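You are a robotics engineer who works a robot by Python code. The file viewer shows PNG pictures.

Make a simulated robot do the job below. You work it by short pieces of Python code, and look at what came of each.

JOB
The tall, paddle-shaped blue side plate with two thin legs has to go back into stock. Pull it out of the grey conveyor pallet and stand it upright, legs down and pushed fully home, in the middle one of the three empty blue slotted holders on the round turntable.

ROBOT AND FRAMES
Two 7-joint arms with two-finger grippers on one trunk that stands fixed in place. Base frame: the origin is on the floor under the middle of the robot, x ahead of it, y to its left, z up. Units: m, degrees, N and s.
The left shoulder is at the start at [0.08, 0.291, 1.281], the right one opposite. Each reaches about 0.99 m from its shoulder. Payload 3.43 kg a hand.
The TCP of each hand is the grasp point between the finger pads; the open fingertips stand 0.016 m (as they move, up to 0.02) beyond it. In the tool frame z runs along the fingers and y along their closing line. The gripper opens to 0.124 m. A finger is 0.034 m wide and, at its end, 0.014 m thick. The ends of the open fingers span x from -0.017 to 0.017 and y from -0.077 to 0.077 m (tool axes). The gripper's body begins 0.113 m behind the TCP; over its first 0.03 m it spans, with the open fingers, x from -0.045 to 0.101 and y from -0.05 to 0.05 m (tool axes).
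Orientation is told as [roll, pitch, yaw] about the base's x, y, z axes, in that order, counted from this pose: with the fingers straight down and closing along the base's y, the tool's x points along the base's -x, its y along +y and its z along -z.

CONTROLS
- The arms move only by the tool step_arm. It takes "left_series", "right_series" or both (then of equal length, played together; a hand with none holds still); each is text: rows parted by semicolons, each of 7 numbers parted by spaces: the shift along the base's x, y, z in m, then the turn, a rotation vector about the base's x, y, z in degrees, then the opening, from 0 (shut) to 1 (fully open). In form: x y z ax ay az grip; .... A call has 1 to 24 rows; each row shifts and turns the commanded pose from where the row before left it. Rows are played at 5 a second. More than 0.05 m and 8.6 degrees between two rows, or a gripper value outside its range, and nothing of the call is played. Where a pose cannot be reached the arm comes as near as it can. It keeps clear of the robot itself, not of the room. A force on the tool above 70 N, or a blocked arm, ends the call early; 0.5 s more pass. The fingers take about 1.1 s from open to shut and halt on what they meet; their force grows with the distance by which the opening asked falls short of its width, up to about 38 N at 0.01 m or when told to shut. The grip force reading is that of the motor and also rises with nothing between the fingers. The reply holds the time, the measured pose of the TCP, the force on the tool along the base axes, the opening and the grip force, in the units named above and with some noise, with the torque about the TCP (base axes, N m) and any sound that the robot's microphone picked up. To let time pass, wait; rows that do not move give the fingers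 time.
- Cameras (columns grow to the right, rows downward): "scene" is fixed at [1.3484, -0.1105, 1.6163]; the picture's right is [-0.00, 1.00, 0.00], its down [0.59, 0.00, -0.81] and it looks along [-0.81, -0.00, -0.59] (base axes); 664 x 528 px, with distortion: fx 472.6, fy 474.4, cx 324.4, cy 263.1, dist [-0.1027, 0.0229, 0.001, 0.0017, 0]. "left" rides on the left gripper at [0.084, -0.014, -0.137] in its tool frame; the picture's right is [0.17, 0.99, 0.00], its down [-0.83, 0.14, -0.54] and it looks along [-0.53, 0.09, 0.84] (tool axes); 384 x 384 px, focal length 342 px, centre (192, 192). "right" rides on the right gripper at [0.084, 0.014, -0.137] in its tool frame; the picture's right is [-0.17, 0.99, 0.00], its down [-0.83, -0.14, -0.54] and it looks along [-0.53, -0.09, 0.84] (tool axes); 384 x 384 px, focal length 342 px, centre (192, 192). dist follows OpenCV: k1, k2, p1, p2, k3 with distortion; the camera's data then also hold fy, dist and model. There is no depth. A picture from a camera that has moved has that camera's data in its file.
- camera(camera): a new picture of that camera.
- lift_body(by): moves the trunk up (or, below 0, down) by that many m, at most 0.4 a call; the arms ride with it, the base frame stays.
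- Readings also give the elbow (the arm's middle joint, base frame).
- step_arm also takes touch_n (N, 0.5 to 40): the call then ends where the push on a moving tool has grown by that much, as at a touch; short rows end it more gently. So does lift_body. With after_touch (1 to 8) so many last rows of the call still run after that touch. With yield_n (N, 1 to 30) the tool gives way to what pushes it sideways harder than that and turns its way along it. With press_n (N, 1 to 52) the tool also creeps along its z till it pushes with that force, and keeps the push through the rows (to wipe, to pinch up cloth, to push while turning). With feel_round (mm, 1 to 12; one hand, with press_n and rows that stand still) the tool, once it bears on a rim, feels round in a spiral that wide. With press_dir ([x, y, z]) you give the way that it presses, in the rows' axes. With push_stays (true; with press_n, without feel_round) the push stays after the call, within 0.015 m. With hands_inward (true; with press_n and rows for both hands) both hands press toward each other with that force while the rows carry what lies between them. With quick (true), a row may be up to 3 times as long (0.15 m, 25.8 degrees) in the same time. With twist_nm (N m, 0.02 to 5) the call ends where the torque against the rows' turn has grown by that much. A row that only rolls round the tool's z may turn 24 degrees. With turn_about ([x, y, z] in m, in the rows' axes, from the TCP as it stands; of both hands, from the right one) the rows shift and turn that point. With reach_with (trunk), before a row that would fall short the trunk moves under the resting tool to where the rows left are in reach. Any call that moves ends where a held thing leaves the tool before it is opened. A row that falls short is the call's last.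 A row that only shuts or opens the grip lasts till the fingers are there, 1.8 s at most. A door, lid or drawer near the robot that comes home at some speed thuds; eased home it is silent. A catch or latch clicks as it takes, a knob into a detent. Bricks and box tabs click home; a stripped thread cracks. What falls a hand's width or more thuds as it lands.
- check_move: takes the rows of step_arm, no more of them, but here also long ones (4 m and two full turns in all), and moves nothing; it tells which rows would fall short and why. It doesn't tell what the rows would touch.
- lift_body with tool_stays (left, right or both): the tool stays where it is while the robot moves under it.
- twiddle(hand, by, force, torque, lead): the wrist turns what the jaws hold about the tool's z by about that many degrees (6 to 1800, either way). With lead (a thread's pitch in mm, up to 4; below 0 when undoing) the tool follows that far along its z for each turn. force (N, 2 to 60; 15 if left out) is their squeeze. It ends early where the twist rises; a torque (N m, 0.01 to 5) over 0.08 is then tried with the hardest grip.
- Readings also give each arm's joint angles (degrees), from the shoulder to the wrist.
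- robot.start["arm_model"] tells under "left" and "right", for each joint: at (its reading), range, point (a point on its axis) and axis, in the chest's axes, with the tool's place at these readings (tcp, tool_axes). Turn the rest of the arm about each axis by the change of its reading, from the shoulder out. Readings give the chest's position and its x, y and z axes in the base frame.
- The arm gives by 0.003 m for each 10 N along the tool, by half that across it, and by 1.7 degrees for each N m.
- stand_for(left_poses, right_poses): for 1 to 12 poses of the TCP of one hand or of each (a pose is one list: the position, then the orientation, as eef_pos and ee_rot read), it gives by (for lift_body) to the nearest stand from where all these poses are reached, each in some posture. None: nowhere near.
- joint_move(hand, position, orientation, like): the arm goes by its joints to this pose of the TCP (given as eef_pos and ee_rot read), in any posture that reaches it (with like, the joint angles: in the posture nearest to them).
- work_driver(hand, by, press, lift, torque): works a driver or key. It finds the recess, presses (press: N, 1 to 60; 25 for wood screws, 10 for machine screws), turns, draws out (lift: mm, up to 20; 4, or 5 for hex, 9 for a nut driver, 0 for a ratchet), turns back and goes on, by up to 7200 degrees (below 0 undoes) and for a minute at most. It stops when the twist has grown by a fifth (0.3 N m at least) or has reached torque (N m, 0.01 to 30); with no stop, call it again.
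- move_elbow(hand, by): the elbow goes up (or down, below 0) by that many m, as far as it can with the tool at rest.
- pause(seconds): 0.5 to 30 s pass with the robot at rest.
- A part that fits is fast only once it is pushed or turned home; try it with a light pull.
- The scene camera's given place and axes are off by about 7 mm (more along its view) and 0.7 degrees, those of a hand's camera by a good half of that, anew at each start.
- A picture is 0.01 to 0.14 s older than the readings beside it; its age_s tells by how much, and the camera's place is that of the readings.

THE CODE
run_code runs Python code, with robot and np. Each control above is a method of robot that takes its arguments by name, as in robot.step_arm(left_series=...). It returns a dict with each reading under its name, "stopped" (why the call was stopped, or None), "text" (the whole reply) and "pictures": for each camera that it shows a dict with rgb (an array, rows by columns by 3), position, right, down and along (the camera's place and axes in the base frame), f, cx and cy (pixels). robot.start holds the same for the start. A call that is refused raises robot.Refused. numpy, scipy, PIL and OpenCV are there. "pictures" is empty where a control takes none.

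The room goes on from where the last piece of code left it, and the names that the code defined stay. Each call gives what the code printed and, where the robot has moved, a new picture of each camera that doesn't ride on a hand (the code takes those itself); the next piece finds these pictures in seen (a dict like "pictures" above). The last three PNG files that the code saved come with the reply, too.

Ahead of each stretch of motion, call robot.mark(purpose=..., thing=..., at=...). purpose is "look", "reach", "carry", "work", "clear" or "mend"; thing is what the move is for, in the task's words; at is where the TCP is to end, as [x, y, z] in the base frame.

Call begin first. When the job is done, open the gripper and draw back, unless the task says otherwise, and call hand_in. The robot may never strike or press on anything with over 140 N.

Request:
begin()

```text
The code runs in /workdir/runs/start0.
t: 0.0
left_eef_pos: [0.5716, 0.1496, 1.2108]
left_ee_rot: [0.0, 0.0, 0.0]
left_ft_force: [0.5, -0.3, -0.3]
left_ft_torque: [0.0, 0.02, 0.01]
left_finger_gap: 0.124
left_gripper_force: 0.1
left_joint angles: [159.2, 14.8, -111.7, 86.4, -83.7, 39.6, 156.2]
left_elbow: [0.3714, 0.3559, 1.5215]
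right_eef_pos: [0.5042, -0.3077, 1.1893]
right_ee_rot: [0.0, 0.0, 0.1]
right_ft_force: [0.5, 0.4, 0.2]
right_ft_torque: [-0.01, 0.01, 0.0]
right_finger_gap: 0.124
right_gripper_force: 0.0
right_joint angles: [-2.4, 146.7, 44.8, 111.4, -67.2, 40.9, 157.0]
right_elbow: [0.2695, -0.4836, 1.5572]
trunk travel left (down, up): [-0.437, 0.154]
chest position: [0.0636, 0.0006, 1.2921]
chest axes: [[0.8789, -0.0002, -0.477], [0.0002, 1.0, 0.0], [0.477, -0.0001, 0.8789]]
at 0 s; pictures: scene
```

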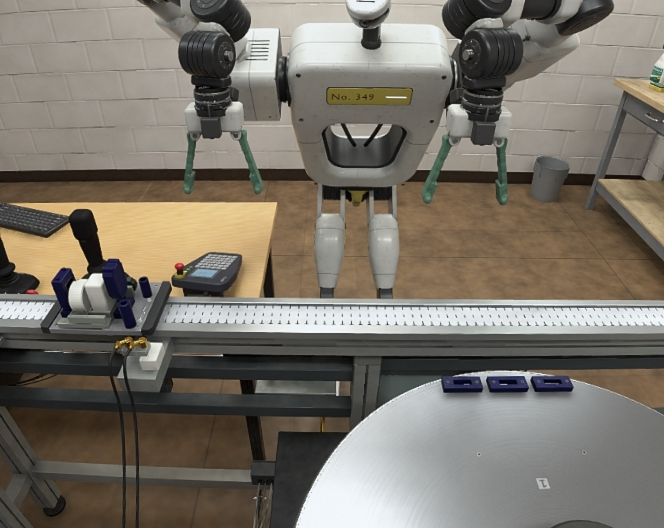

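```python
from PIL import Image
import cv2, json
print(robot.start.keys())
print(robot.start['pictures'].keys())
def save(p,name,crop=None,s=1):
    im=p['rgb'] if isinstance(p,dict) else p
    im=Image.fromarray(np.asarray(im).astype(np.uint8))
    if crop: im=im.crop(crop)
    if s!=1: im=im.resize((int(im.width*s),int(im.height*s)),Image.BICUBIC)
    im.save(name)
S0=robot.camera(camera='scene')['pictures']['scene']
print({k:v for k,v in S0.items() if k!='rgb'})
save(S0,'a.png',(20,230,200,380),6)
save(S0,'b.png',(420,350,600,420),6)
R0=robot.camera(camera='right')['pictures']['right']
L0=robot.camera(camera='left')['pictures']['left']
save(np.hstack([L0['rgb'],R0['rgb']]),'c.png',s=2)
for p in (R0,L0): print({k:v for k,v in p.items() if k!='rgb'})
print(json.dumps(robot.start['arm_model']))
```

```text
dict_keys(['stopped', 'text', 't', 'left_eef_pos', 'left_ee_rot', 'left_ft_force', 'left_ft_torque', 'left_finger_gap', 'left_gripper_force', 'left_joint angles', 'left_elbow', 'right_eef_pos', 'right_ee_rot', 'right_ft_force', 'right_ft_torque', 'right_finger_gap', 'right_gripper_force', 'right_joint angles', 'right_elbow', 'trunk travel left (down, up)', 'chest position', 'chest axes', 'pictures', 'arm_model'])
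dict_keys(['scene', 'right', 'left'])
{'position': array([ 1.3484, -0.1105,  1.6163]), 'right': array([-0.0016,  1.    ,  0.    ]), 'down': array([ 0.5907,  0.0009, -0.8069]), 'along': array([-0.8069, -0.0013, -0.5907]), 'f': 472.6, 'cx': 324.4, 'cy': 263.1, 'fy': 474.4, 'dist': array([-0.1027,  0.0229,  0.001 ,  0.0017,  0.    ]), 'model': 'radial', 'age_s': 0.105}
{'position': array([ 0.422 , -0.2927,  1.3277]), 'right': array([ 1.659e-01,  9.862e-01, -9.000e-04]), 'down': array([ 0.8304, -0.1392,  0.5395]), 'along': array([ 0.5319, -0.0902, -0.8419]), 'f': 341.5, 'cx': 192.0, 'cy': 192.0, 'age_s': 0.113}
{'position': array([0.4869, 0.1349, 1.3469]), 'right': array([-1.649e-01,  9.864e-01,  3.000e-04]), 'down': array([0.8302, 0.1386, 0.5399]), 'along': array([ 0.5325,  0.0892, -0.8417]), 'f': 341.5, 'cx': 192.0, 'cy': 192.0, 'age_s': 0.112}
{"left": {"at": [159.23, 14.8, -111.68, 86.4, -83.65, 39.61, 156.15], "range": [[-66.0, 170.0], [-23.0, 147.0], [-147.0, 147.0], [2.0, 144.0], [-84.0, 84.0], [-115.0, 115.0], [-172.0, 172.0]], "point": [[0.02, 0.216, 0.0], [0.02, 0.291, 0.0], [0.0596, 0.3205, 0.1044], [0.1657, 0.3604, 0.3508], [0.2996, 0.1283, 0.4201], [0.3703, 0.149, 0.3881], [0.3965, 0.149, 0.3398]], "axis": [[0.0, -1.0, 0.0], [-0.935, 0.0, 0.3546], [-0.3428, -0.2554, -0.904], [0.8354, 0.3571, -0.4177], [-0.3152, -0.3113, -0.8965], [-0.3551, 0.9147, -0.1928], [-0.4771, 0.0, 0.8788]], "slides": [false, false, false, false, false, false, false], "tcp": [0.4871, 0.149, 0.1728], "tool_axes": [[-0.8788, 0.0003, -0.4771], [0.0003, 1.0, 0.0001], [0.4771, 0.0, -0.8788]]}, "right": {"at": [-2.45, 146.68, 44.8, 111.45, -67.19, 40.88, 156.97], "range": [[-66.0, 170.0], [-23.0, 147.0], [-147.0, 147.0], [2.0, 144.0], [-84.0, 84.0], [-115.0, 115.0], [-172.0, 172.0]], "point": [[0.02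, -0.2161, 0.0], [0.02, -0.291, 0.0], [0.0241, -0.3544, 0.0964], [0.057, -0.4835, 0.3327], [0.2487, -0.2871, 0.3691], [0.3201, -0.3076, 0.3389], [0.3464, -0.3076, 0.2906]], "axis": [[0.0, -1.0, 0.0], [-0.9991, 0.0, 0.0427], [0.0357, -0.5493, 0.8348], [-0.6874, 0.5929, 0.4195], [0.2985, -0.296, 0.9074], [0.3439, 0.9202, 0.1871], [0.4777, 0.0001, -0.8785]], "slides": [false, false, false, false, false, false, false], "tcp": [0.4372, -0.3076, 0.1237], "tool_axes": [[-0.8785, 0.0003, -0.4777], [0.0002, 1.0, 0.0002], [0.4777, 0.0001, -0.8785]]}}
at 0 s; pictures: a.png, b.png, c.png
```

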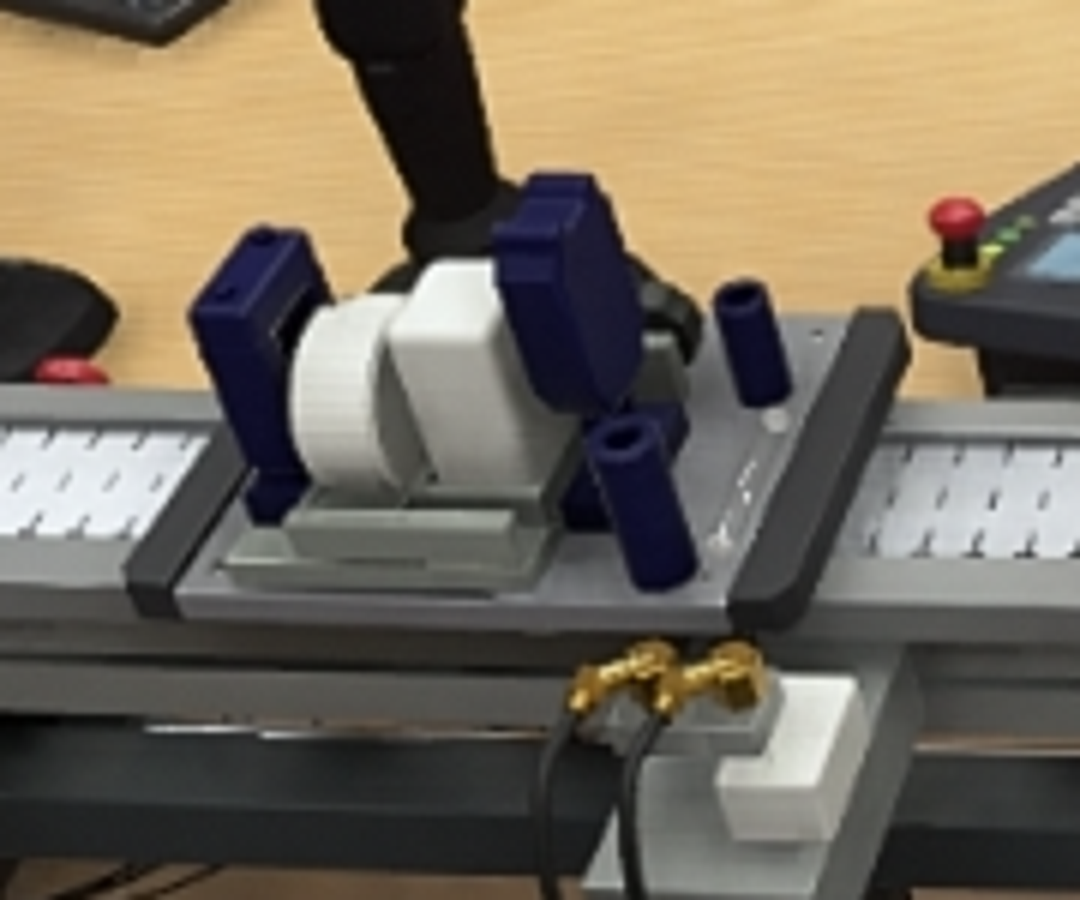

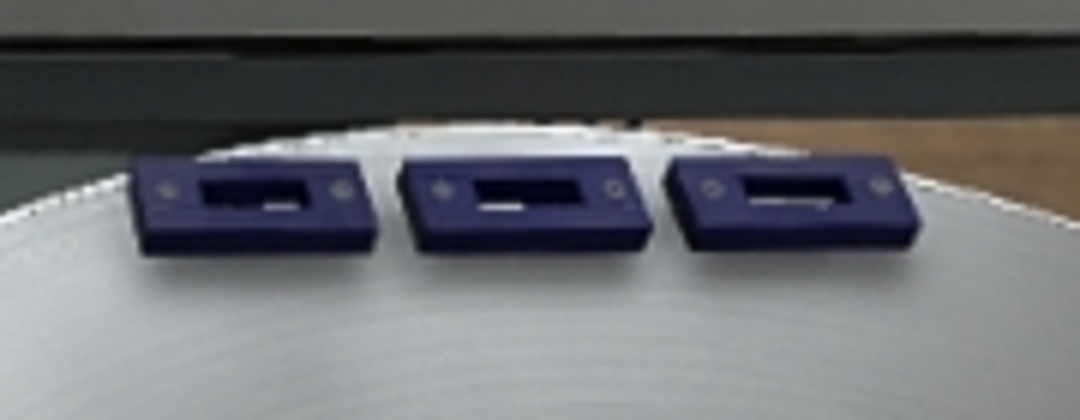

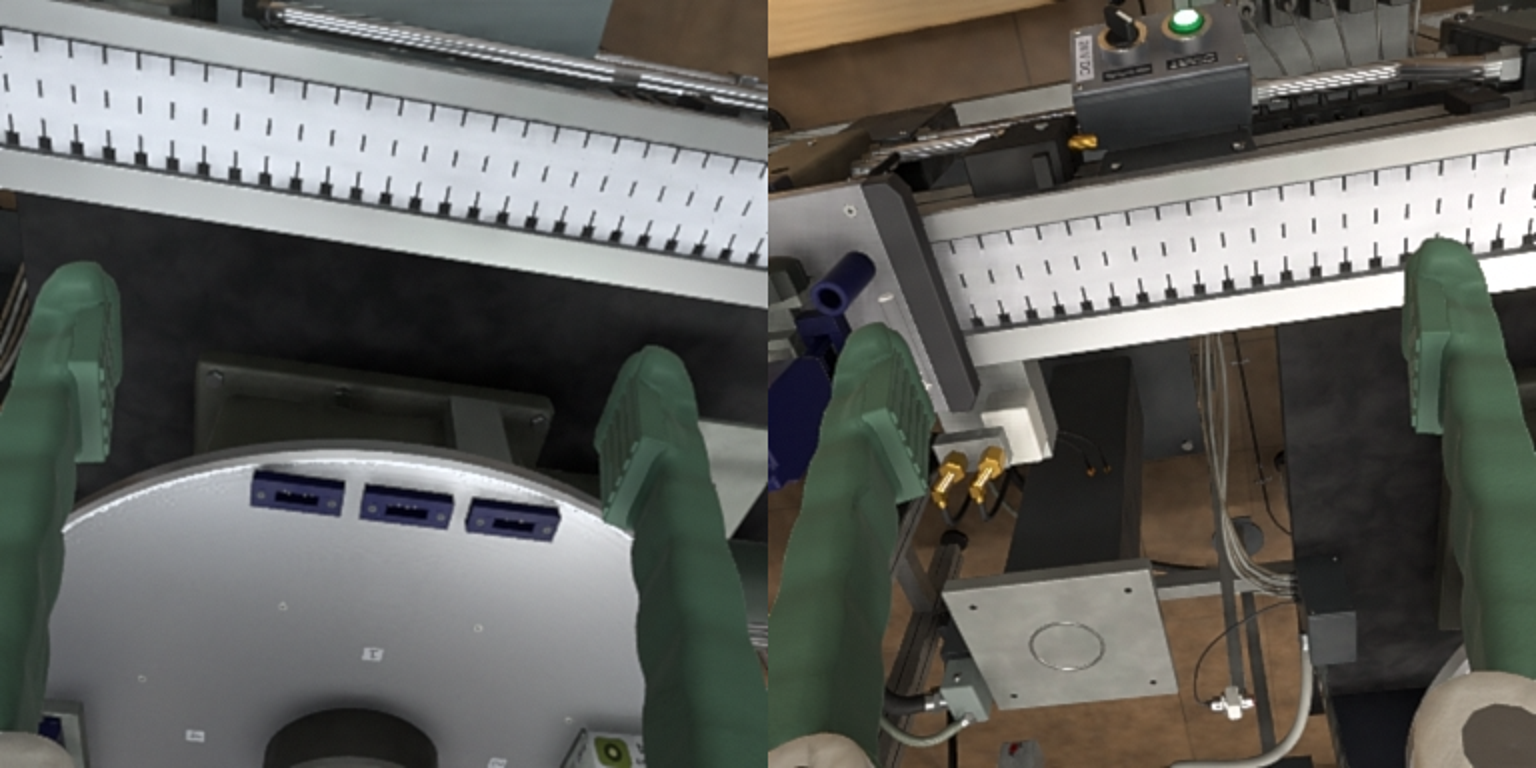

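```python
def grab(cam,n=6):
    ps=[robot.camera(camera=cam)['pictures'][cam] for _ in range(n)]
    p=dict(ps[-1]); p['rgb']=np.mean([q['rgb'].astype(float) for q in ps],0)
    for k in ('position','right','down','along'): p[k]=np.mean([q[k] for q in ps],0)
    return p
def Kof(p): return np.array([[p['f'],0,p['cx']],[0,p.get('fy',p['f']),p['cy']],[0,0,1.]])
def ray(p,uv):
    d=p.get('dist',np.zeros(5))
    n=cv2.undistortPointsIter(np.array([[uv]],float),Kof(p),np.array(d,float),None,None,(3,100,1e-9))[0,0]
    v=n[0]*p['right']+n[1]*p['down']+p['along']
    return np.array(p['position']),v/np.linalg.norm(v)
def proj(p,X):
    X=np.atleast_2d(X).astype(float)
    R=np.array([p['right'],p['down'],p['along']])
    c=(X-p['position'])@R.T
    uv,_=cv2.projectPoints(c,np.zeros(3),np.zeros(3),Kof(p),np.array(p.get('dist',np.zeros(5)),float))
    return uv[:,0]
def tri(*obs):
    A=np.zeros((3,3));b=np.zeros(3);rs=[]
    for p,uv in obs:
        o,v=ray(p,uv);M=np.eye(3)-np.outer(v,v);A+=M;b+=M@o;rs.append((o,M))
    X=np.linalg.solve(A,b)
    return X,[round(float(np.linalg.norm(M@(X-o))),4) for o,M in rs]
def onz(p,uv,z):
    o,v=ray(p,uv);return o+v*(z-o[2])/v[2]
def onplane(p,uv,ax,val):
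    o,v=ray(p,uv);return o+v*(val-o[ax])/v[ax]
from PIL import ImageDraw
def zoom(p,name,crop,s,gamma=1,grid=10,pts=None,lines=None):
    a=np.clip(p['rgb'].astype(float),0,255)
    a=255*(a/255)**gamma
    x0,y0,x1,y1=crop
    a=cv2.resize(a[y0:y1,x0:x1].astype(np.float32),None,fx=s,fy=s,interpolation=cv2.INTER_CUBIC)
    im=Image.fromarray(np.clip(a,0,255).astype(np.uint8));d=ImageDraw.Draw(im)
    T=lambda u,v:((u-x0+.5)*s,(v-y0+.5)*s)
    if grid:
        for x in range((x0//grid+1)*grid,x1,grid):
            X=T(x,0)[0];d.line([X,0,X,8],fill=(255,255,0));d.text((X+2,8),str(x),fill=(255,255,0))
        for y in range((y0//grid+1)*grid,y1,grid):
            Y=T(0,y)[1];d.line([0,Y,8,Y],fill=(255,255,0));d.text((10,Y-5),str(y),fill=(255,255,0))
    if pts is not None:
        for u,v in pts:
            X,Y=T(u,v);d.ellipse([X-2,Y-2,X+2,Y+2],outline=(255,0,0))
    if lines is not None:
        for L in lines:
            d.line([T(u,v) for u,v in L],fill=(255,60,0))
    im.save(name)
np.set_printoptions(precision=4,suppress=True)
S0=grab('scene',10);L0=grab('left',10);R0=grab('right',10)
zoom(S0,'a.png',(85,250,165,340),12,0.6)
zoom(L0,'b.png',(115,220,290,285),7,0.7)
zoom(R0,'c.png',(0,80,130,270),6,0.6)
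```

```text
at 0 s; pictures: a.png, b.png, c.png
```

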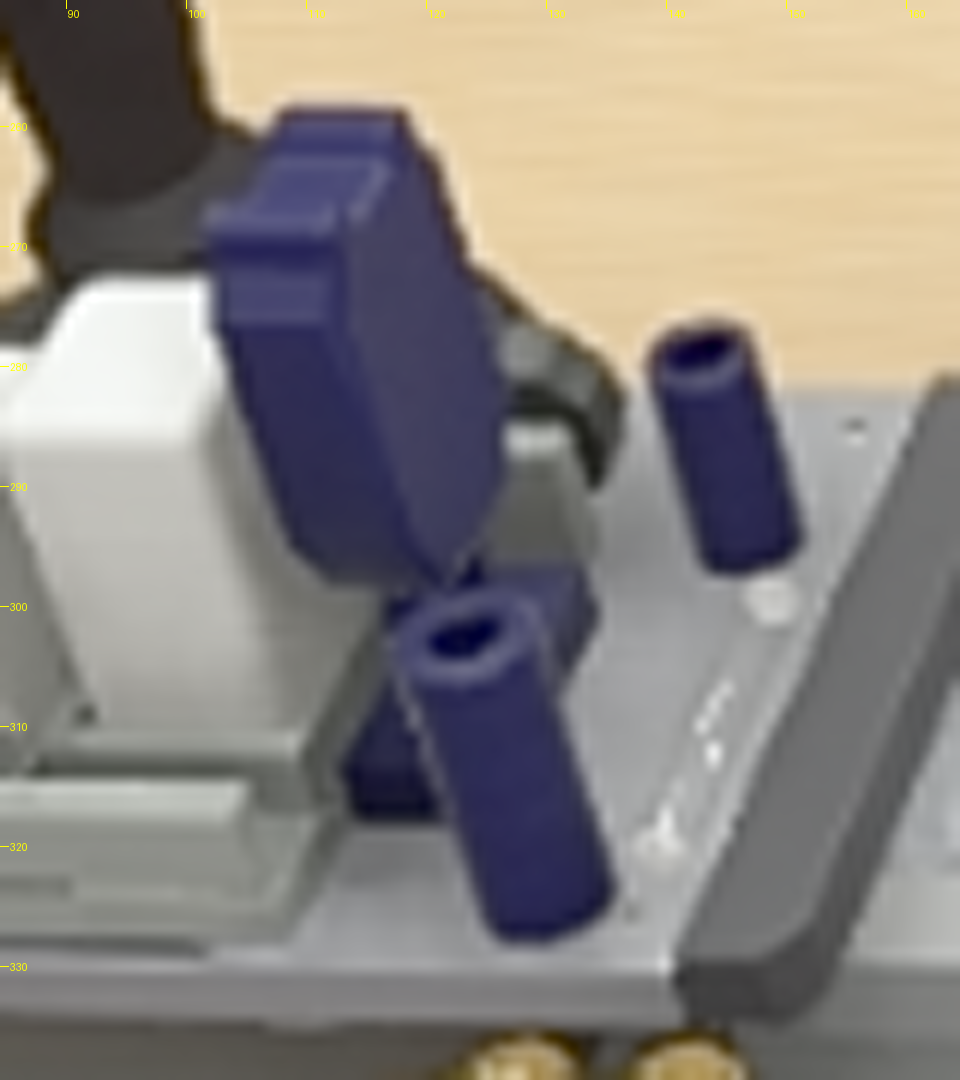

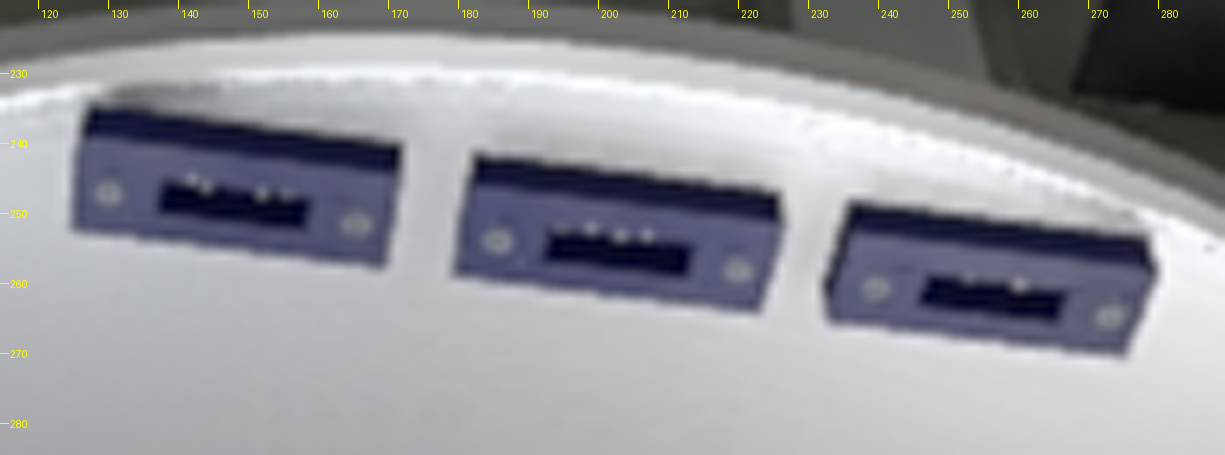

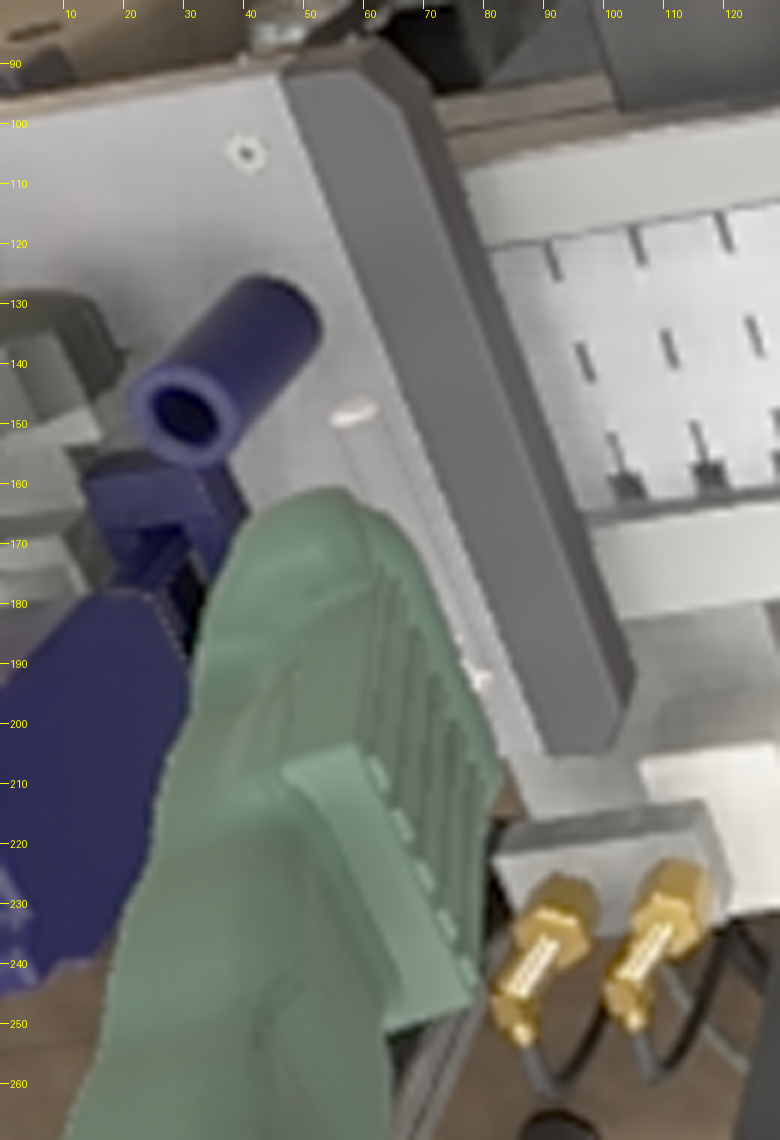

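```python
zoom(S0,'a.png',(435,365,580,402),9,0.6)
print('tube top',tri((S0,(142.5,278.8)),(R0,(30.2,148.6))))
print('screw',tri((S0,(155.6,285)),(R0,(40.6,105))))
print('holder corner',tri((S0,(133,297)),(R0,(33,159))))
for a,b in [((447.4,381.2),(130,247)),((476.7,381.1),(165.4,251.5)),((493.2,381.1),(185.6,253.9)),((522,381),(220,258)),((538.2,380.9),(239.7,260.6)),((566.5,380.4),(273,264.7))]:
    print(tri((S0,a),(L0,b)))
```

```text
tube top (array([ 0.5532, -0.5019,  0.9883]), [0.0068, 0.0068])
screw (array([ 0.5195, -0.4921,  0.9448]), [0.0063, 0.0063])
holder corner (array([ 0.5785, -0.5224,  0.958 ]), [0.0068, 0.0068])
(array([0.8226, 0.1006, 0.9822]), [0.0018, 0.0018])
(array([0.8229, 0.1512, 0.9822]), [0.0015, 0.0015])
(array([0.823 , 0.1803, 0.9818]), [0.0016, 0.0016])
(array([0.8232, 0.2311, 0.9812]), [0.0014, 0.0014])
(array([0.8234, 0.2603, 0.9811]), [0.0016, 0.0016])
(array([0.8236, 0.3111, 0.9811]), [0.0012, 0.0012])
at 0 s; pictures: a.png
```

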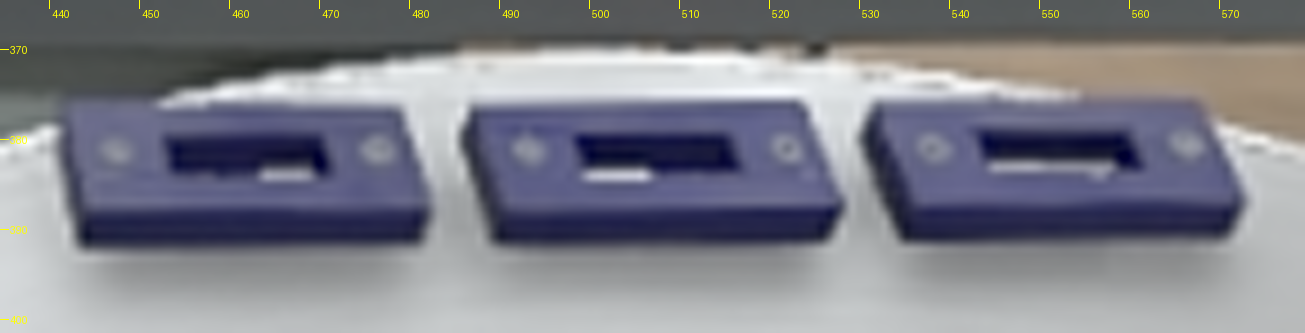

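```python
for tilt in (0,-15,-30,-45,-60):
    for yaw in (90,-90):
        try:
            r=robot.stand_for(right_poses=[[0.605,-0.53,1.04,0,tilt,0],[0.605,-0.53,1.12,0,tilt,0],[0.823,0.206,1.06,0,tilt,yaw],[0.823,0.206,1.12,0,tilt,yaw]])
            print('R',tilt,yaw,r['text'])
        except Exception as e: print(e)
for tilt in (0,-15,-30,-45,-60):
    for yaw in (90,-90):
        try:
            r=robot.stand_for(left_poses=[[0.605,-0.53,1.04,0,tilt,0],[0.605,-0.53,1.12,0,tilt,0],[0.823,0.206,1.06,0,tilt,yaw],[0.823,0.206,1.12,0,tilt,yaw]])
            print('L',tilt,yaw,r['text'])
        except Exception as e: print(e)
```

```text
R 0 90 by: None
R 0 -90 by: None
R -15 90 by: None
R -15 -90 by: None
R -30 90 by: None
R -30 -90 by: None
R -45 90 by: None
R -45 -90 by: None
R -60 90 by: None
R -60 -90 by: None
L 0 90 by: None
L 0 -90 by: None
L -15 90 by: None
L -15 -90 by: None
L -30 90 by: None
L -30 -90 by: None
L -45 90 by: None
L -45 -90 by: None
L -60 90 by: None
L -60 -90 by: None
at 0 s; pictures: scene
```

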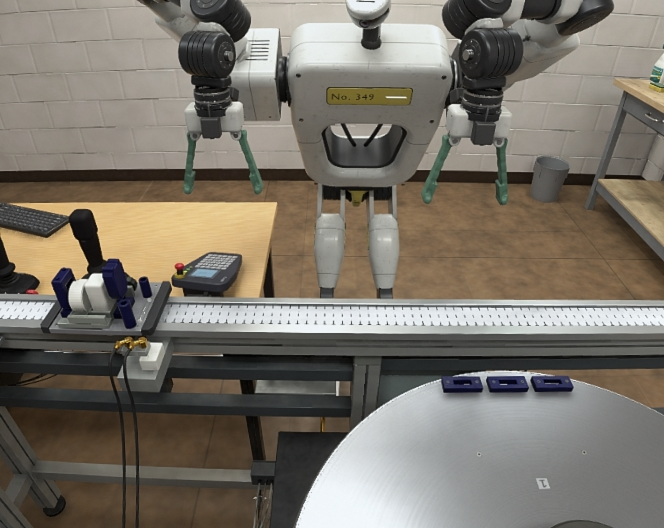

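```python
def sf(h,*poses):
    try: return robot.stand_for(**{h+'_poses':[list(map(float,p)) for p in poses]})['text'].replace('\n',' | ')
    except Exception as e: return 'ERR '+str(e)
for tilt in (0,-15,-30,-45,-60,-75,-90):
    print(tilt,'R pick',sf('right',[0.605,-0.53,1.04,0,tilt,0]),' R place',sf('right',[0.823,0.206,1.06,0,tilt,90]),' L pick',sf('left',[0.605,-0.53,1.04,0,tilt,0]),' L place',sf('left',[0.823,0.206,1.06,0,tilt,90]),sf('left',[0.823,0.206,1.06,0,tilt,-90]),sf('left',[0.823,0.206,1.06,0,tilt,0]))
```

```text
0 R pick by: 0.0  R place by: None  L pick by: None  L place by: None by: None by: None
-15 R pick by: 0.0  R place by: None  L pick by: None  L place by: None by: None by: -0.1
-30 R pick by: 0.0  R place by: None  L pick by: None  L place by: None by: None by: -0.1
-45 R pick by: 0.0  R place by: None  L pick by: None  L place by: None by: None by: 0.0
-60 R pick by: 0.0  R place by: None  L pick by: None  L place by: None by: None by: 0.0
-75 R pick by: 0.0  R place by: None  L pick by: None  L place by: None by: None by: 0.0
-90 R pick by: 0.0  R place by: None  L pick by: None  L place by: None by: -0.4 by: 0.0
at 0 s; pictures: scene
```

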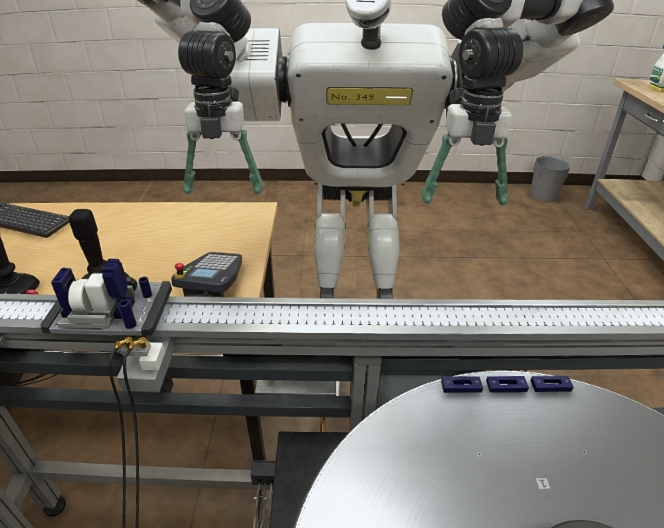

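```python
from scipy.spatial.transform import Rotation as Rot
R0m=np.diag([-1.,1,-1])
def Rtool(rpy): return Rot.from_euler('xyz',rpy,degrees=True).as_matrix()@R0m
def rpy_of(R): return Rot.from_matrix(R@R0m.T).as_euler('xyz',degrees=True)
Fz=np.diag([-1.,-1,1])
for tilt in (-30,-40,-45,-50,-55,-60,-65,-70,-75,-80,-89):
    for flip in (0,1):
        a=Rtool([0,tilt,-90]);b=Rtool([0,tilt,0])
        if flip: a=a@Fz;b=b@Fz
        a=list(rpy_of(a));b=list(rpy_of(b))
        P1=[0.605,-0.53,1.03]+a;P2=[0.823,0.206,1.05]+b;P3=[0.823,0.206,1.10]+b
        print(tilt,flip,'pick',sf('right',P1),'place',sf('right',P2,P3),'both',sf('right',P1,P2,P3),'| L pick',sf('left',P1))
```

```text
-30 0 pick by: 0.0 place by: None both by: None | L pick by: None
-30 1 pick by: 0.0 place by: None both by: None | L pick by: None
-40 0 pick by: None place by: None both by: None | L pick by: None
-40 1 pick by: 0.0 place by: None both by: None | L pick by: None
-45 0 pick by: None place by: None both by: None | L pick by: None
-45 1 pick by: 0.0 place by: None both by: None | L pick by: None
-50 0 pick by: None place by: None both by: None | L pick by: None
-50 1 pick by: 0.1 place by: None both by: None | L pick by: None
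-55 0 pick by: None place by: None both by: None | L pick by: None
-55 1 pick by: None place by: None both by: None | L pick by: None
-60 0 pick by: None place by: None both by: None | L pick by: None
-60 1 pick by: None place by: None both by: None | L pick by: None
-65 0 pick by: None place by: None both by: None | L pick by: None
-65 1 pick by: None place by: None both by: None | L pick by: None
-70 0 pick by: None place by: None both by: None | L pick by: None
-70 1 pick by: None place by: None both by: None | L pick by: None
-75 0 pick by: None place by: None both by: None | L pick by: None
-75 1 pick by: None place by: None both by: None | L pick by: None
-80 0 pick by: None place by: None both by: None | L pick by: None
-80 1 pick by: None place by: None both by: None | L pick by: None
-89 0 pick by: -0.2 place by: None both by: None | L pick by: None
-89 1 pick by: -0.2 place by: None both by: None | L pick by: None
at 0 s; pictures: scene
```

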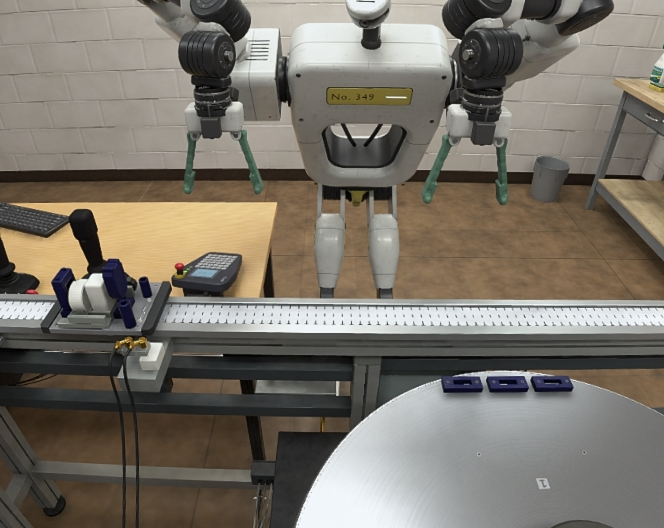

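```python
def row(p0,R0_,p1,R1,g):
    rv=Rot.from_matrix(R1@R0_.T).as_rotvec(degrees=True)
    return ' '.join('%.5f'%v for v in list(np.array(p1)-p0)+list(rv)+[g])
def longrows(way,g=0.5):
    return ';'.join(row(np.array(a[0]),a[1],np.array(b[0]),b[1],g) for a,b in zip(way[:-1],way[1:]))
st=robot.start
pR=np.array(st['right_eef_pos']);RR=Rtool(st['right_ee_rot'])
pL=np.array(st['left_eef_pos']);RL=Rtool(st['left_ee_rot'])
for H in ([0.62,-0.05,1.15],[0.66,-0.1,1.15],[0.6,0.0,1.15]):
  for yaw in (45,60):
    for tilt in (-60,):
        H=np.array(H)
        Rr=Rtool([0,0,yaw]);Rl=Rtool([0,tilt,yaw-90]);Rp=Rtool([0,tilt,0])
        G=H+[0,0,-0.022]
        wr=[(pR,RR),([0.61,-0.535,1.14],RR),([0.61,-0.535,1.04],RR),([0.61,-0.535,1.14],RR),(H,Rr),(H,Rr),(H+[0,0,0.05],Rr),(H+[-0.05,-0.2,0.07],Rr),(H+[-0.05,-0.2,0.07],Rr)]
        wl=[(pL,RL)]*4+[(G-0.08*Rl[:,2],Rl),(G,Rl),(G,Rl),([0.823,0.206,1.10],Rp),([0.823,0.206,1.04],Rp)]
        r=robot.check_move(left_series=longrows(wl),right_series=longrows(wr))
        print(H,yaw,tilt,r['text'])
```

```text
[ 0.62 -0.05  1.15] 45 -60 right hand would fall short: row 4, 5, 6, 7, 8 (row 4: joint 2, 5 at its end (1 is at the shoulder); short by 0.291 m and 27.0 degrees; another posture of the arm reaches the last pose; with reach_with the robot looks for a place from which the rows are in reach)
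[ 0.62 -0.05  1.15] 60 -60 left hand would fall short: row 4 (row 4: joint 5, 7 at its end (1 is at the shoulder); short by 0.061 m and 23.0 degrees; another posture of the arm reaches the last pose; with reach_with the robot looks for a place from which the rows are in reach)
right hand would fall short: row 4, 5, 6, 7, 8 (row 4: joint 2, 5 at its end (1 is at the shoulder); short by 0.291 m and 36.0 degrees; another posture of the arm reaches the last pose; with reach_with the robot looks for a place from which the rows are in reach)
[ 0.66 -0.1   1.15] 45 -60 right hand would fall short: row 4, 5, 6, 7, 8 (row 4: joint 2, 5 at its end (1 is at the shoulder); short by 0.268 m and 28.0 degrees; another posture of the arm reaches the last pose; with reach_with the robot looks for a place from which the rows are in reach)
[ 0.66 -0.1   1.15] 60 -60 right hand would fall short: row 4, 5, 6, 7, 8 (row 4: joint 2, 5 at its end (1 is at the shoulder); short by 0.268 m and 36.0 degrees; another posture of the arm reaches the last pose; with reach_with the robot looks for a place from which the rows are in reach)
[0.6  0.   1.15] 45 -60 right hand would fall short: row 4, 5, 6, 7, 8 (row 4: joint 2, 5 at its end (1 is at the shoulder); short by 0.327 m and 27.0 degrees; another posture of the arm reaches the last pose; with reach_with the robot looks for a place from which the rows are in reach)
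[0.6  0.   1.15] 60 -60 left hand would fall short: row 4 (row 4: joint 5, 7 at its end (1 is at the shoulder); short by 0.053 m and 27.0 degrees; another posture of the arm reaches the last pose; with reach_with the robot looks for a place from which the rows are in reach)
right hand would fall short: row 4, 5, 6, 7, 8 (row 4: joint 2, 5 at its end (1 is at the shoulder); short by 0.327 m and 37.0 degrees; another posture of the arm reaches the last pose; with reach_with the robot looks for a place from which the rows are in reach)
at 0 s; pictures: scene
```

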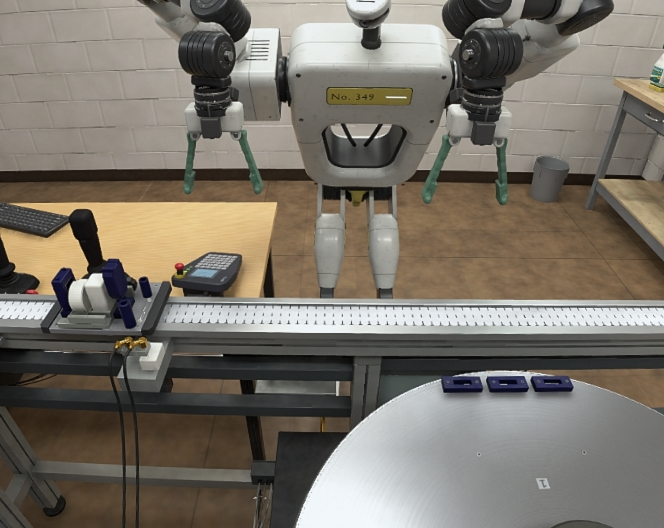

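```python
import time,re
t0=time.time()
def short(r): 
    return ' / '.join(l[:130] for l in r['text'].split('\n'))
for H in ([0.66,-0.1,1.15],[0.70,-0.05,1.15]):
  for rpy in ([0,-30,30],[0,-30,60],[20,-20,30],[20,-30,45],[30,0,45],[30,-20,45],[20,-40,30],[30,-40,0],[20,0,60],[20,-20,60]):
        H=np.array(H)
        Rr=Rtool(rpy)
        wr=[(pR,RR),([0.61,-0.535,1.14],RR),([0.61,-0.535,1.04],RR),([0.61,-0.535,1.14],RR),(H,Rr),(H-0.05*Rr[:,2],Rr),(H+[-0.1,-0.2,0.07],Rr)]
        r=robot.check_move(right_series=longrows(wr))
        print(H,rpy,short(r))
print(time.time()-t0); print(r.keys())
```

```text
[ 0.66 -0.1   1.15] [0, -30, 30] right hand would fall short: row 4, 5 (row 4: joint 2 at its end (1 is at the shoulder); short by 0.073 m and 7.0 degrees; another
[ 0.66 -0.1   1.15] [0, -30, 60] right hand would fall short: row 4 (row 4: joint 2 at its end (1 is at the shoulder); short by 0.035 m and 5.0 degrees; another po
[ 0.66 -0.1   1.15] [20, -20, 30] right hand would fall short: row 4, 5 (row 4: joint 2 at its end (1 is at the shoulder); short by 0.075 m and 7.0 degrees; another
[ 0.66 -0.1   1.15] [20, -30, 45] right hand would fall short: row 4 (row 4: joint 2 at its end (1 is at the shoulder); short by 0.021 m and 3.0 degrees; another po
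[ 0.66 -0.1   1.15] [30, 0, 45] right hand would fall short: row 4, 5, 6 (row 4: joint 2, 5 at its end (1 is at the shoulder); short by 0.291 m and 36.0 degrees; 
[ 0.66 -0.1   1.15] [30, -20, 45] right hand would fall short: row 4, 5, 6 (row 4: joint 2, 5 at its end (1 is at the shoulder); short by 0.122 m and 17.0 degrees; 
[ 0.66 -0.1   1.15] [20, -40, 30] every row is in reach
[ 0.66 -0.1   1.15] [30, -40, 0] every row is in reach
[ 0.66 -0.1   1.15] [20, 0, 60] right hand would fall short: row 4, 5, 6 (row 4: joint 2, 5 at its end (1 is at the shoulder); short by 0.305 m and 44.0 degrees; 
[ 0.66 -0.1   1.15] [20, -20, 60] right hand would fall short: row 4, 5, 6 (row 4: joint 2, 5 at its end (1 is at the shoulder); short by 0.158 m and 25.0 degrees; 
[ 0.7  -0.05  1.15] [0, -30, 30] right hand would fall short: row 4, 5, 6 (row 4: joint 2, 5 at its end (1 is at the shoulder); short by 0.167 m and 14.0 degrees; 
[ 0.7  -0.05  1.15] [0, -30, 60] right hand would fall short: row 4, 5, 6 (row 4: joint 2 at its end (1 is at the shoulder); short by 0.147 m and 19.0 degrees; ano
[ 0.7  -0.05  1.15] [20, -20, 30] right hand would fall short: row 4, 5, 6 (row 4: joint 2, 5 at its end (1 is at the shoulder); short by 0.186 m and 16.0 degrees; 
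[ 0.7  -0.05  1.15] [20, -30, 45] right hand would fall short: row 4, 5, 6 (row 4: joint 2 at its end (1 is at the shoulder); short by 0.14 m and 17.0 degrees; anot
[ 0.7  -0.05  1.15] [30, 0, 45] right hand would fall short: row 4, 5, 6 (row 4: joint 2, 5 at its end (1 is at the shoulder); short by 0.359 m and 39.0 degrees; 
[ 0.7  -0.05  1.15] [30, -20, 45] right hand would fall short: row 4, 5, 6 (row 4: joint 2, 5 at its end (1 is at the shoulder); short by 0.224 m and 27.0 degrees; 
[ 0.7  -0.05  1.15] [20, -40, 30] right hand would fall short: row 4 (row 4: joint 2 at its end (1 is at the shoulder); short by 0.026 m and 3.0 degrees; another po
[ 0.7  -0.05  1.15] [30, -40, 0] right hand would fall short: row 4 (row 4: joint 2 at its end (1 is at the shoulder); short by 0.012 m and 1.0 degrees; another po
[ 0.7  -0.05  1.15] [20, 0, 60] right hand would fall short: row 4, 5, 6 (row 4: joint 2, 5 at its end (1 is at the shoulder); short by 0.371 m and 47.0 degrees; 
[ 0.7  -0.05  1.15] [20, -20, 60] right hand would fall short: row 4, 5, 6 (row 4: joint 2, 5 at its end (1 is at the shoulder); short by 0.249 m and 35.0 degrees; 
8.530540227890015
dict_keys(['stopped', 'text', 'right hand would fall short', 'pictures'])
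at 0 s; pictures: scene
```

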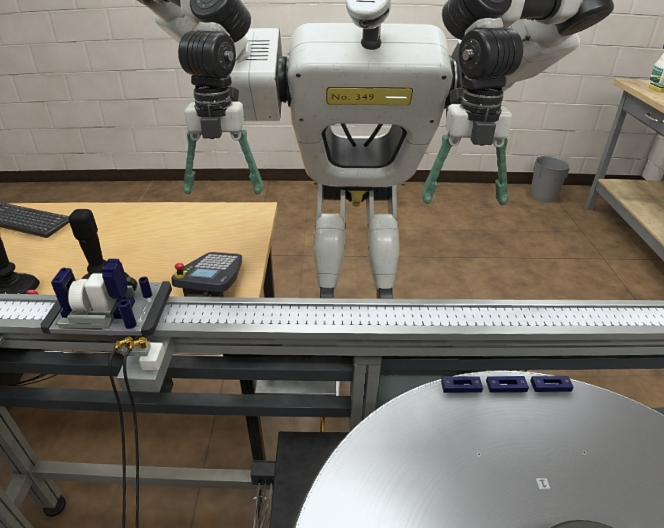

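```python
def ang(A,B): return np.degrees(Rot.from_matrix(A@B.T).magnitude())
res=[]
t0=time.time()
for H in ([0.60,-0.25,1.15],[0.62,-0.18,1.15],[0.60,-0.12,1.15]):
  for rpy in ([0,0,20],[15,0,20],[15,-15,15],[15,-15,35],[25,-15,25],[20,-30,30]):
    H=np.array(H);Rr=Rtool(rpy)
    wr=[(pR,RR),([0.61,-0.535,1.14],RR),([0.61,-0.535,1.04],RR),([0.61,-0.535,1.14],RR),(H,Rr),(H-0.05*Rr[:,2],Rr),(H+[-0.05,-0.12,0.07],Rr)]
    r=robot.check_move(right_series=longrows(wr))
    print(H,rpy,'R:',short(r)[:120])
    if 'every' not in r['text']: continue
    for tilt in (-60,-75):
        Rl=Rr@R0m.T@Rtool([0,tilt,-90]);Rp=Rtool([0,tilt,0])
        G=H+0.022*Rr[:,2]
        wl=[(pL,RL)]+[(G-0.08*Rl[:,2],Rl),(G,Rl),([0.823,0.206,1.10],Rp),([0.823,0.206,1.03],Rp),([0.74,0.206,1.12],Rp)]
        r=robot.check_move(left_series=longrows(wl))
        print('     ',tilt,round(ang(RL,Rl)),round(ang(Rl,Rp)),short(r))
print(time.time()-t0)
```

```text
[ 0.6  -0.25  1.15] [0, 0, 20] R: right hand would fall short: row 4, 5, 6 (row 4: joint 2, 5 at its end (1 is at the shoulder); short by 0.072 m and 5.0 
[ 0.6  -0.25  1.15] [15, 0, 20] R: right hand would fall short: row 5 (row 5: joint 2, 5 at its end (1 is at the shoulder); short by 0.051 m and 0.0 degree
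[ 0.6  -0.25  1.15] [15, -15, 15] R: every row is in reach
      -60 92 76 every row is in reach
      -75 100 76 every row is in reach
[ 0.6  -0.25  1.15] [15, -15, 35] R: every row is in reach
      -60 76 57 left hand would fall short: row 2 (row 2: the arm would meet the robot's body; short by 0.019 m and 0.0 degrees; another posture o
      -75 86 57 every row is in reach
[ 0.6  -0.25  1.15] [25, -15, 25] R: every row is in reach
      -60 78 67 left hand would fall short: row 2 (row 2: the arm would meet the robot's body; short by 0.05 m and 0.0 degrees; another posture of
      -75 87 67 every row is in reach
[ 0.6  -0.25  1.15] [20, -30, 30] R: every row is in reach
      -60 84 64 left hand would fall short: row 1, 2 (row 1: the arm would meet the robot's body; short by 0.047 m and 10.0 degrees; another postu
      -75 94 64 every row is in reach
[ 0.62 -0.18  1.15] [0, 0, 20] R: right hand would fall short: row 4, 5, 6 (row 4: joint 2, 5 at its end (1 is at the shoulder); short by 0.165 m and 9.0 
[ 0.62 -0.18  1.15] [15, 0, 20] R: right hand would fall short: row 4, 5, 6 (row 4: joint 2, 5 at its end (1 is at the shoulder); short by 0.112 m and 8.0 
[ 0.62 -0.18  1.15] [15, -15, 15] R: every row is in reach
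      -60 92 76 every row is in reach
      -75 100 76 every row is in reach
[ 0.62 -0.18  1.15] [15, -15, 35] R: every row is in reach
      -60 76 57 every row is in reach
      -75 86 57 every row is in reach
[ 0.62 -0.18  1.15] [25, -15, 25] R: every row is in reach
      -60 78 67 every row is in reach
      -75 87 67 every row is in reach
[ 0.62 -0.18  1.15] [20, -30, 30] R: every row is in reach
      -60 84 64 every row is in reach
      -75 94 64 every row is in reach
[ 0.6  -0.12  1.15] [0, 0, 20] R: right hand would fall short: row 4, 5, 6 (row 4: joint 2, 5 at its end (1 is at the shoulder); short by 0.206 m and 10.0
[ 0.6  -0.12  1.15] [15, 0, 20] R: right hand would fall short: row 4, 5, 6 (row 4: joint 2, 5 at its end (1 is at the shoulder); short by 0.151 m and 9.0 
[ 0.6  -0.12  1.15] [15, -15, 15] R: right hand would fall short: row 4, 5 (row 4: joint 2 at its end (1 is at the shoulder); short by 0.032 m and 2.0 degree
[ 0.6  -0.12  1.15] [15, -15, 35] R: right hand would fall short: row 4, 5 (row 4: joint 2 at its end (1 is at the shoulder); short by 0.047 m and 5.0 degree
[ 0.6  -0.12  1.15] [25, -15, 25] R: every row is in reach
      -60 78 67 every row is in reach
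      -75 87 67 every row is in reach
[ 0.6  -0.12  1.15] [20, -30, 30] R: every row is in reach
      -60 84 64 every row is in reach
      -75 94 64 every row is in reach
9.836964130401611
at 0 s; pictures: scene
```

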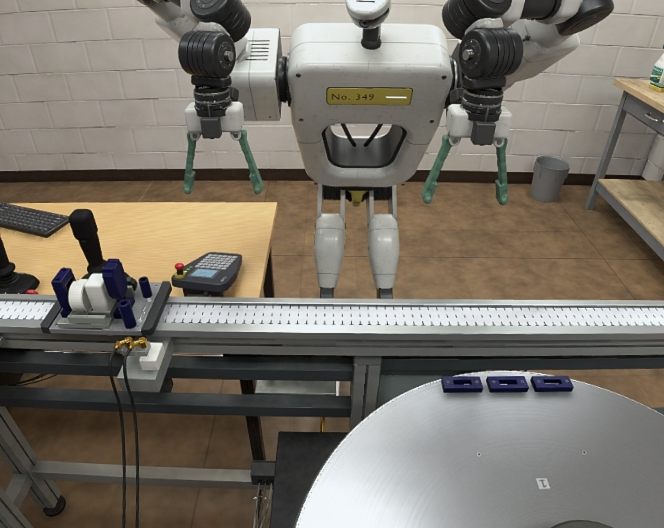

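```python
from scipy.interpolate import CubicSpline, PchipInterpolator
print('plate top guess',onplane(S0,(110,265),0,0.612), 'white top',onplane(S0,(96,279),0,0.612))
cmd={'left':[pL.copy(),RL.copy(),1.0],'right':[pR.copy(),RR.copy(),1.0]}
last=robot.start
def ease(n):
    t=np.arange(n+1)/n
    return 0.5*t+0.5*(3*t*t-2*t**3) if n<4 else (3*t*t-2*t**3)
def bez(P,s):
    P=[np.array(p,float) for p in P]
    while len(P)>1: P=[a*(1-s)+b*s for a,b in zip(P[:-1],P[1:])]
    return P[0]
def plan(h,p1,R1=None,g=None,n=8,via=(),rs=(0,1),gs=(0,1)):
    p0,Ra,g0=cmd[h]
    if R1 is None: R1=Ra
    if g is None: g=g0
    rv=Rot.from_matrix(R1@Ra.T).as_rotvec()
    out=[]
    for s in ease(n):
        sr=np.clip((s-rs[0])/(rs[1]-rs[0]),0,1);sg=np.clip((s-gs[0])/(gs[1]-gs[0]),0,1)
        out.append((bez([p0,*via,p1],s),Rot.from_rotvec(rv*sr).as_matrix()@Ra,g0+(g-g0)*sg))
    return out
def ser(pl): return ';'.join(row(a[0],a[1],b[0],b[1],b[2]) for a,b in zip(pl[:-1],pl[1:]))
def show(r,hs=('left','right')):
    print('t',r.get('t'),'stopped',r['stopped'])
    for h in hs:
        print(h,*[(k,r.get(h+'_'+k)) for k in ('eef_pos','ee_rot','ft_force','ft_torque','finger_gap','gripper_force','joint angles','elbow')])
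    for k in r:
        if not k.startswith(('left_','right_')) and k not in ('text','pictures','t','stopped','chest axes'): print(k,r[k])
def go(left=None,right=None,**kw):
    global last
    a={}
    if left: a['left_series']=ser(left)
    if right: a['right_series']=ser(right)
    c=robot.check_move(**a)
    if 'every row' not in c['text']:
        raise RuntimeError(c['text'])
    r=robot.step_arm(**a,**kw);last=r
    for h,pl in (('left',left),('right',right)):
        if pl:
            cmd[h]=list(pl[-1])
            if r['stopped']: cmd[h][0]=np.array(r[h+'_eef_pos'])
    show(r,[h for h,pl in (('left',left),('right',right)) if pl])
    return r
robot.mark(purpose='reach',thing='blue side plate',at=[0.612,-0.535,1.04])
go(right=plan('right',[0.572,-0.45,1.14],Rtool([0,0,0]),0.62,n=7))
R1=grab('right');S1=grab('scene')
zoom(R1,'a.png',(0,0,384,384),3,0.7,grid=20)
```

```text
plate top guess [ 0.612  -0.5373  1.0723] white top [ 0.612  -0.5768  1.037 ]
t 2.0 stopped None
right ('eef_pos', [0.5737, -0.4492, 1.1415]) ('ee_rot', [0.1, 0.1, 0.2]) ('ft_force', [0.0, -0.2, -0.7]) ('ft_torque', [0.02, 0.01, 0.04]) ('finger_gap', 0.076) ('gripper_force', 0.0) ('joint angles', [-8.9, 142.0, 31.2, 93.1, -67.8, 37.7, 131.4]) ('elbow', [0.294, -0.518, 1.5142])
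right joints allow a turn about the tool's z of [40.0, -300.0]
trunk travel left (down, up) [-0.437, 0.154]
chest position [0.0635, 0.0006, 1.2921]
at 2 s; pictures: scene, a.png
```

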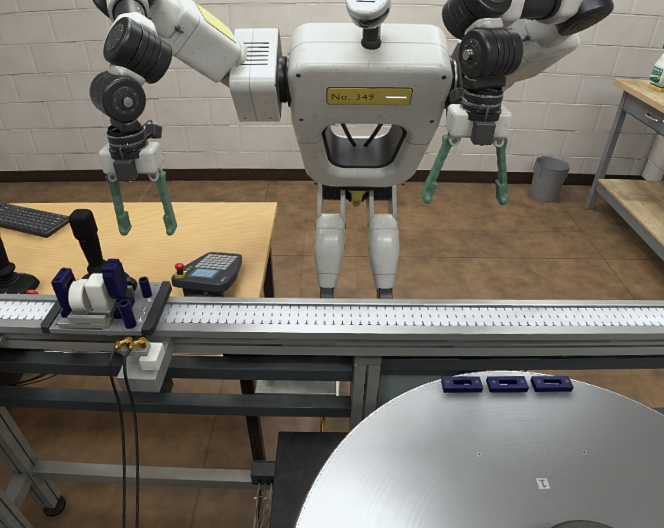

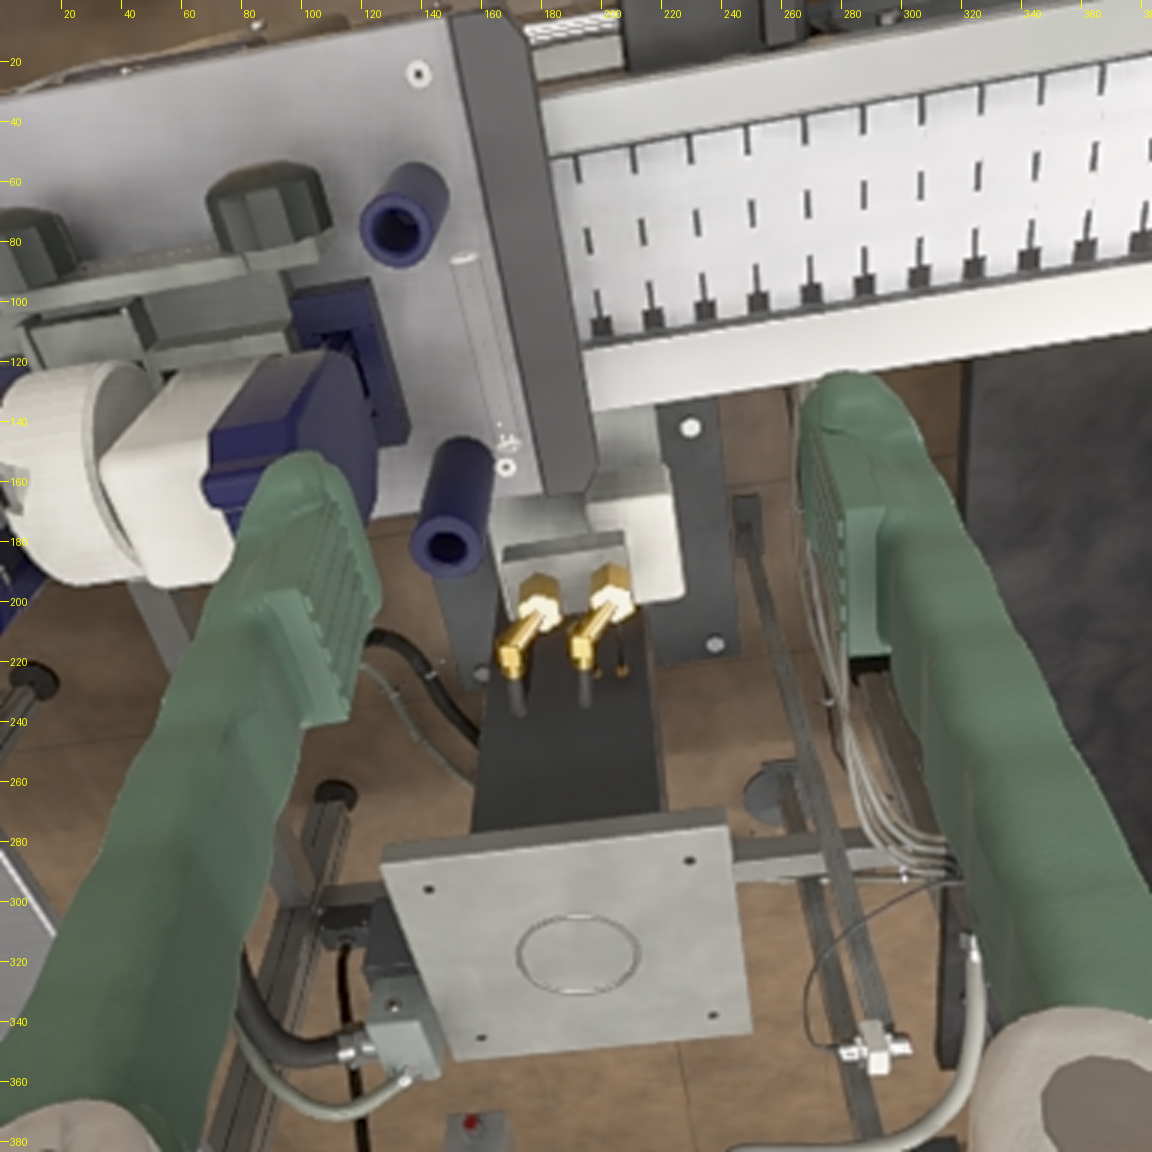

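```python
zoom(R1,'a.png',(55,80,175,200),9,0.5)
print({k:v for k,v in R1.items() if k!='rgb'})
print('tube1',tri((R0,(30.2,148.6)),(R1,(131.5,76.2))),tri((S0,(142.5,278.8)),(R1,(131.5,76.2))))
print('screw',tri((R0,(40.6,105)),(R1,(139,24.2))),tri((S0,(155.6,285)),(R1,(139,24.2))))
print('tube2',tri((S0,(123,302.5)),(R1,(148.8,181.7))))
print('holder corner -x-y',tri((R0,(13.5,162)),(R1,(97,100))))
print('plate shoulder -x +y',tri((S0,(118,258.5)),(R1,(96,139))), tri((S0,(108,258.5)),(R1,(69,143))))
zoom(S1,'b.png',(95,140,195,245),9,0.8,pts=proj(S1,[np.array(last['right_eef_pos'])+[0,s*0.038,-0.02] for s in (-1,1)]))
```

```text
{'position': array([ 0.49  , -0.4355,  1.2778]), 'right': array([0.1621, 0.9867, 0.0005]), 'down': array([ 0.8315, -0.1369,  0.5384]), 'along': array([ 0.5313, -0.0868, -0.8427]), 'f': 341.5, 'cx': 192.0, 'cy': 192.0, 'age_s': 0.106}
tube1 (array([ 0.5536, -0.4974,  0.9828]), [0.0002, 0.0002]) (array([ 0.5535, -0.5014,  0.9917]), [0.0059, 0.0059])
screw (array([ 0.52  , -0.4884,  0.9385]), [0.0001, 0.0001]) (array([ 0.5206, -0.4918,  0.9487]), [0.0051, 0.0051])
tube2 (array([ 0.6474, -0.5083,  1.0044]), [0.0068, 0.0068])
holder corner -x-y (array([ 0.576 , -0.5403,  0.9574]), [0.0011, 0.0011])
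plate shoulder -x +y (array([ 0.5771, -0.526 ,  1.0605]), [0.0097, 0.0097]) (array([ 0.5774, -0.5469,  1.0598]), [0.0105, 0.0105])
at 2 s; pictures: a.png, b.png
```

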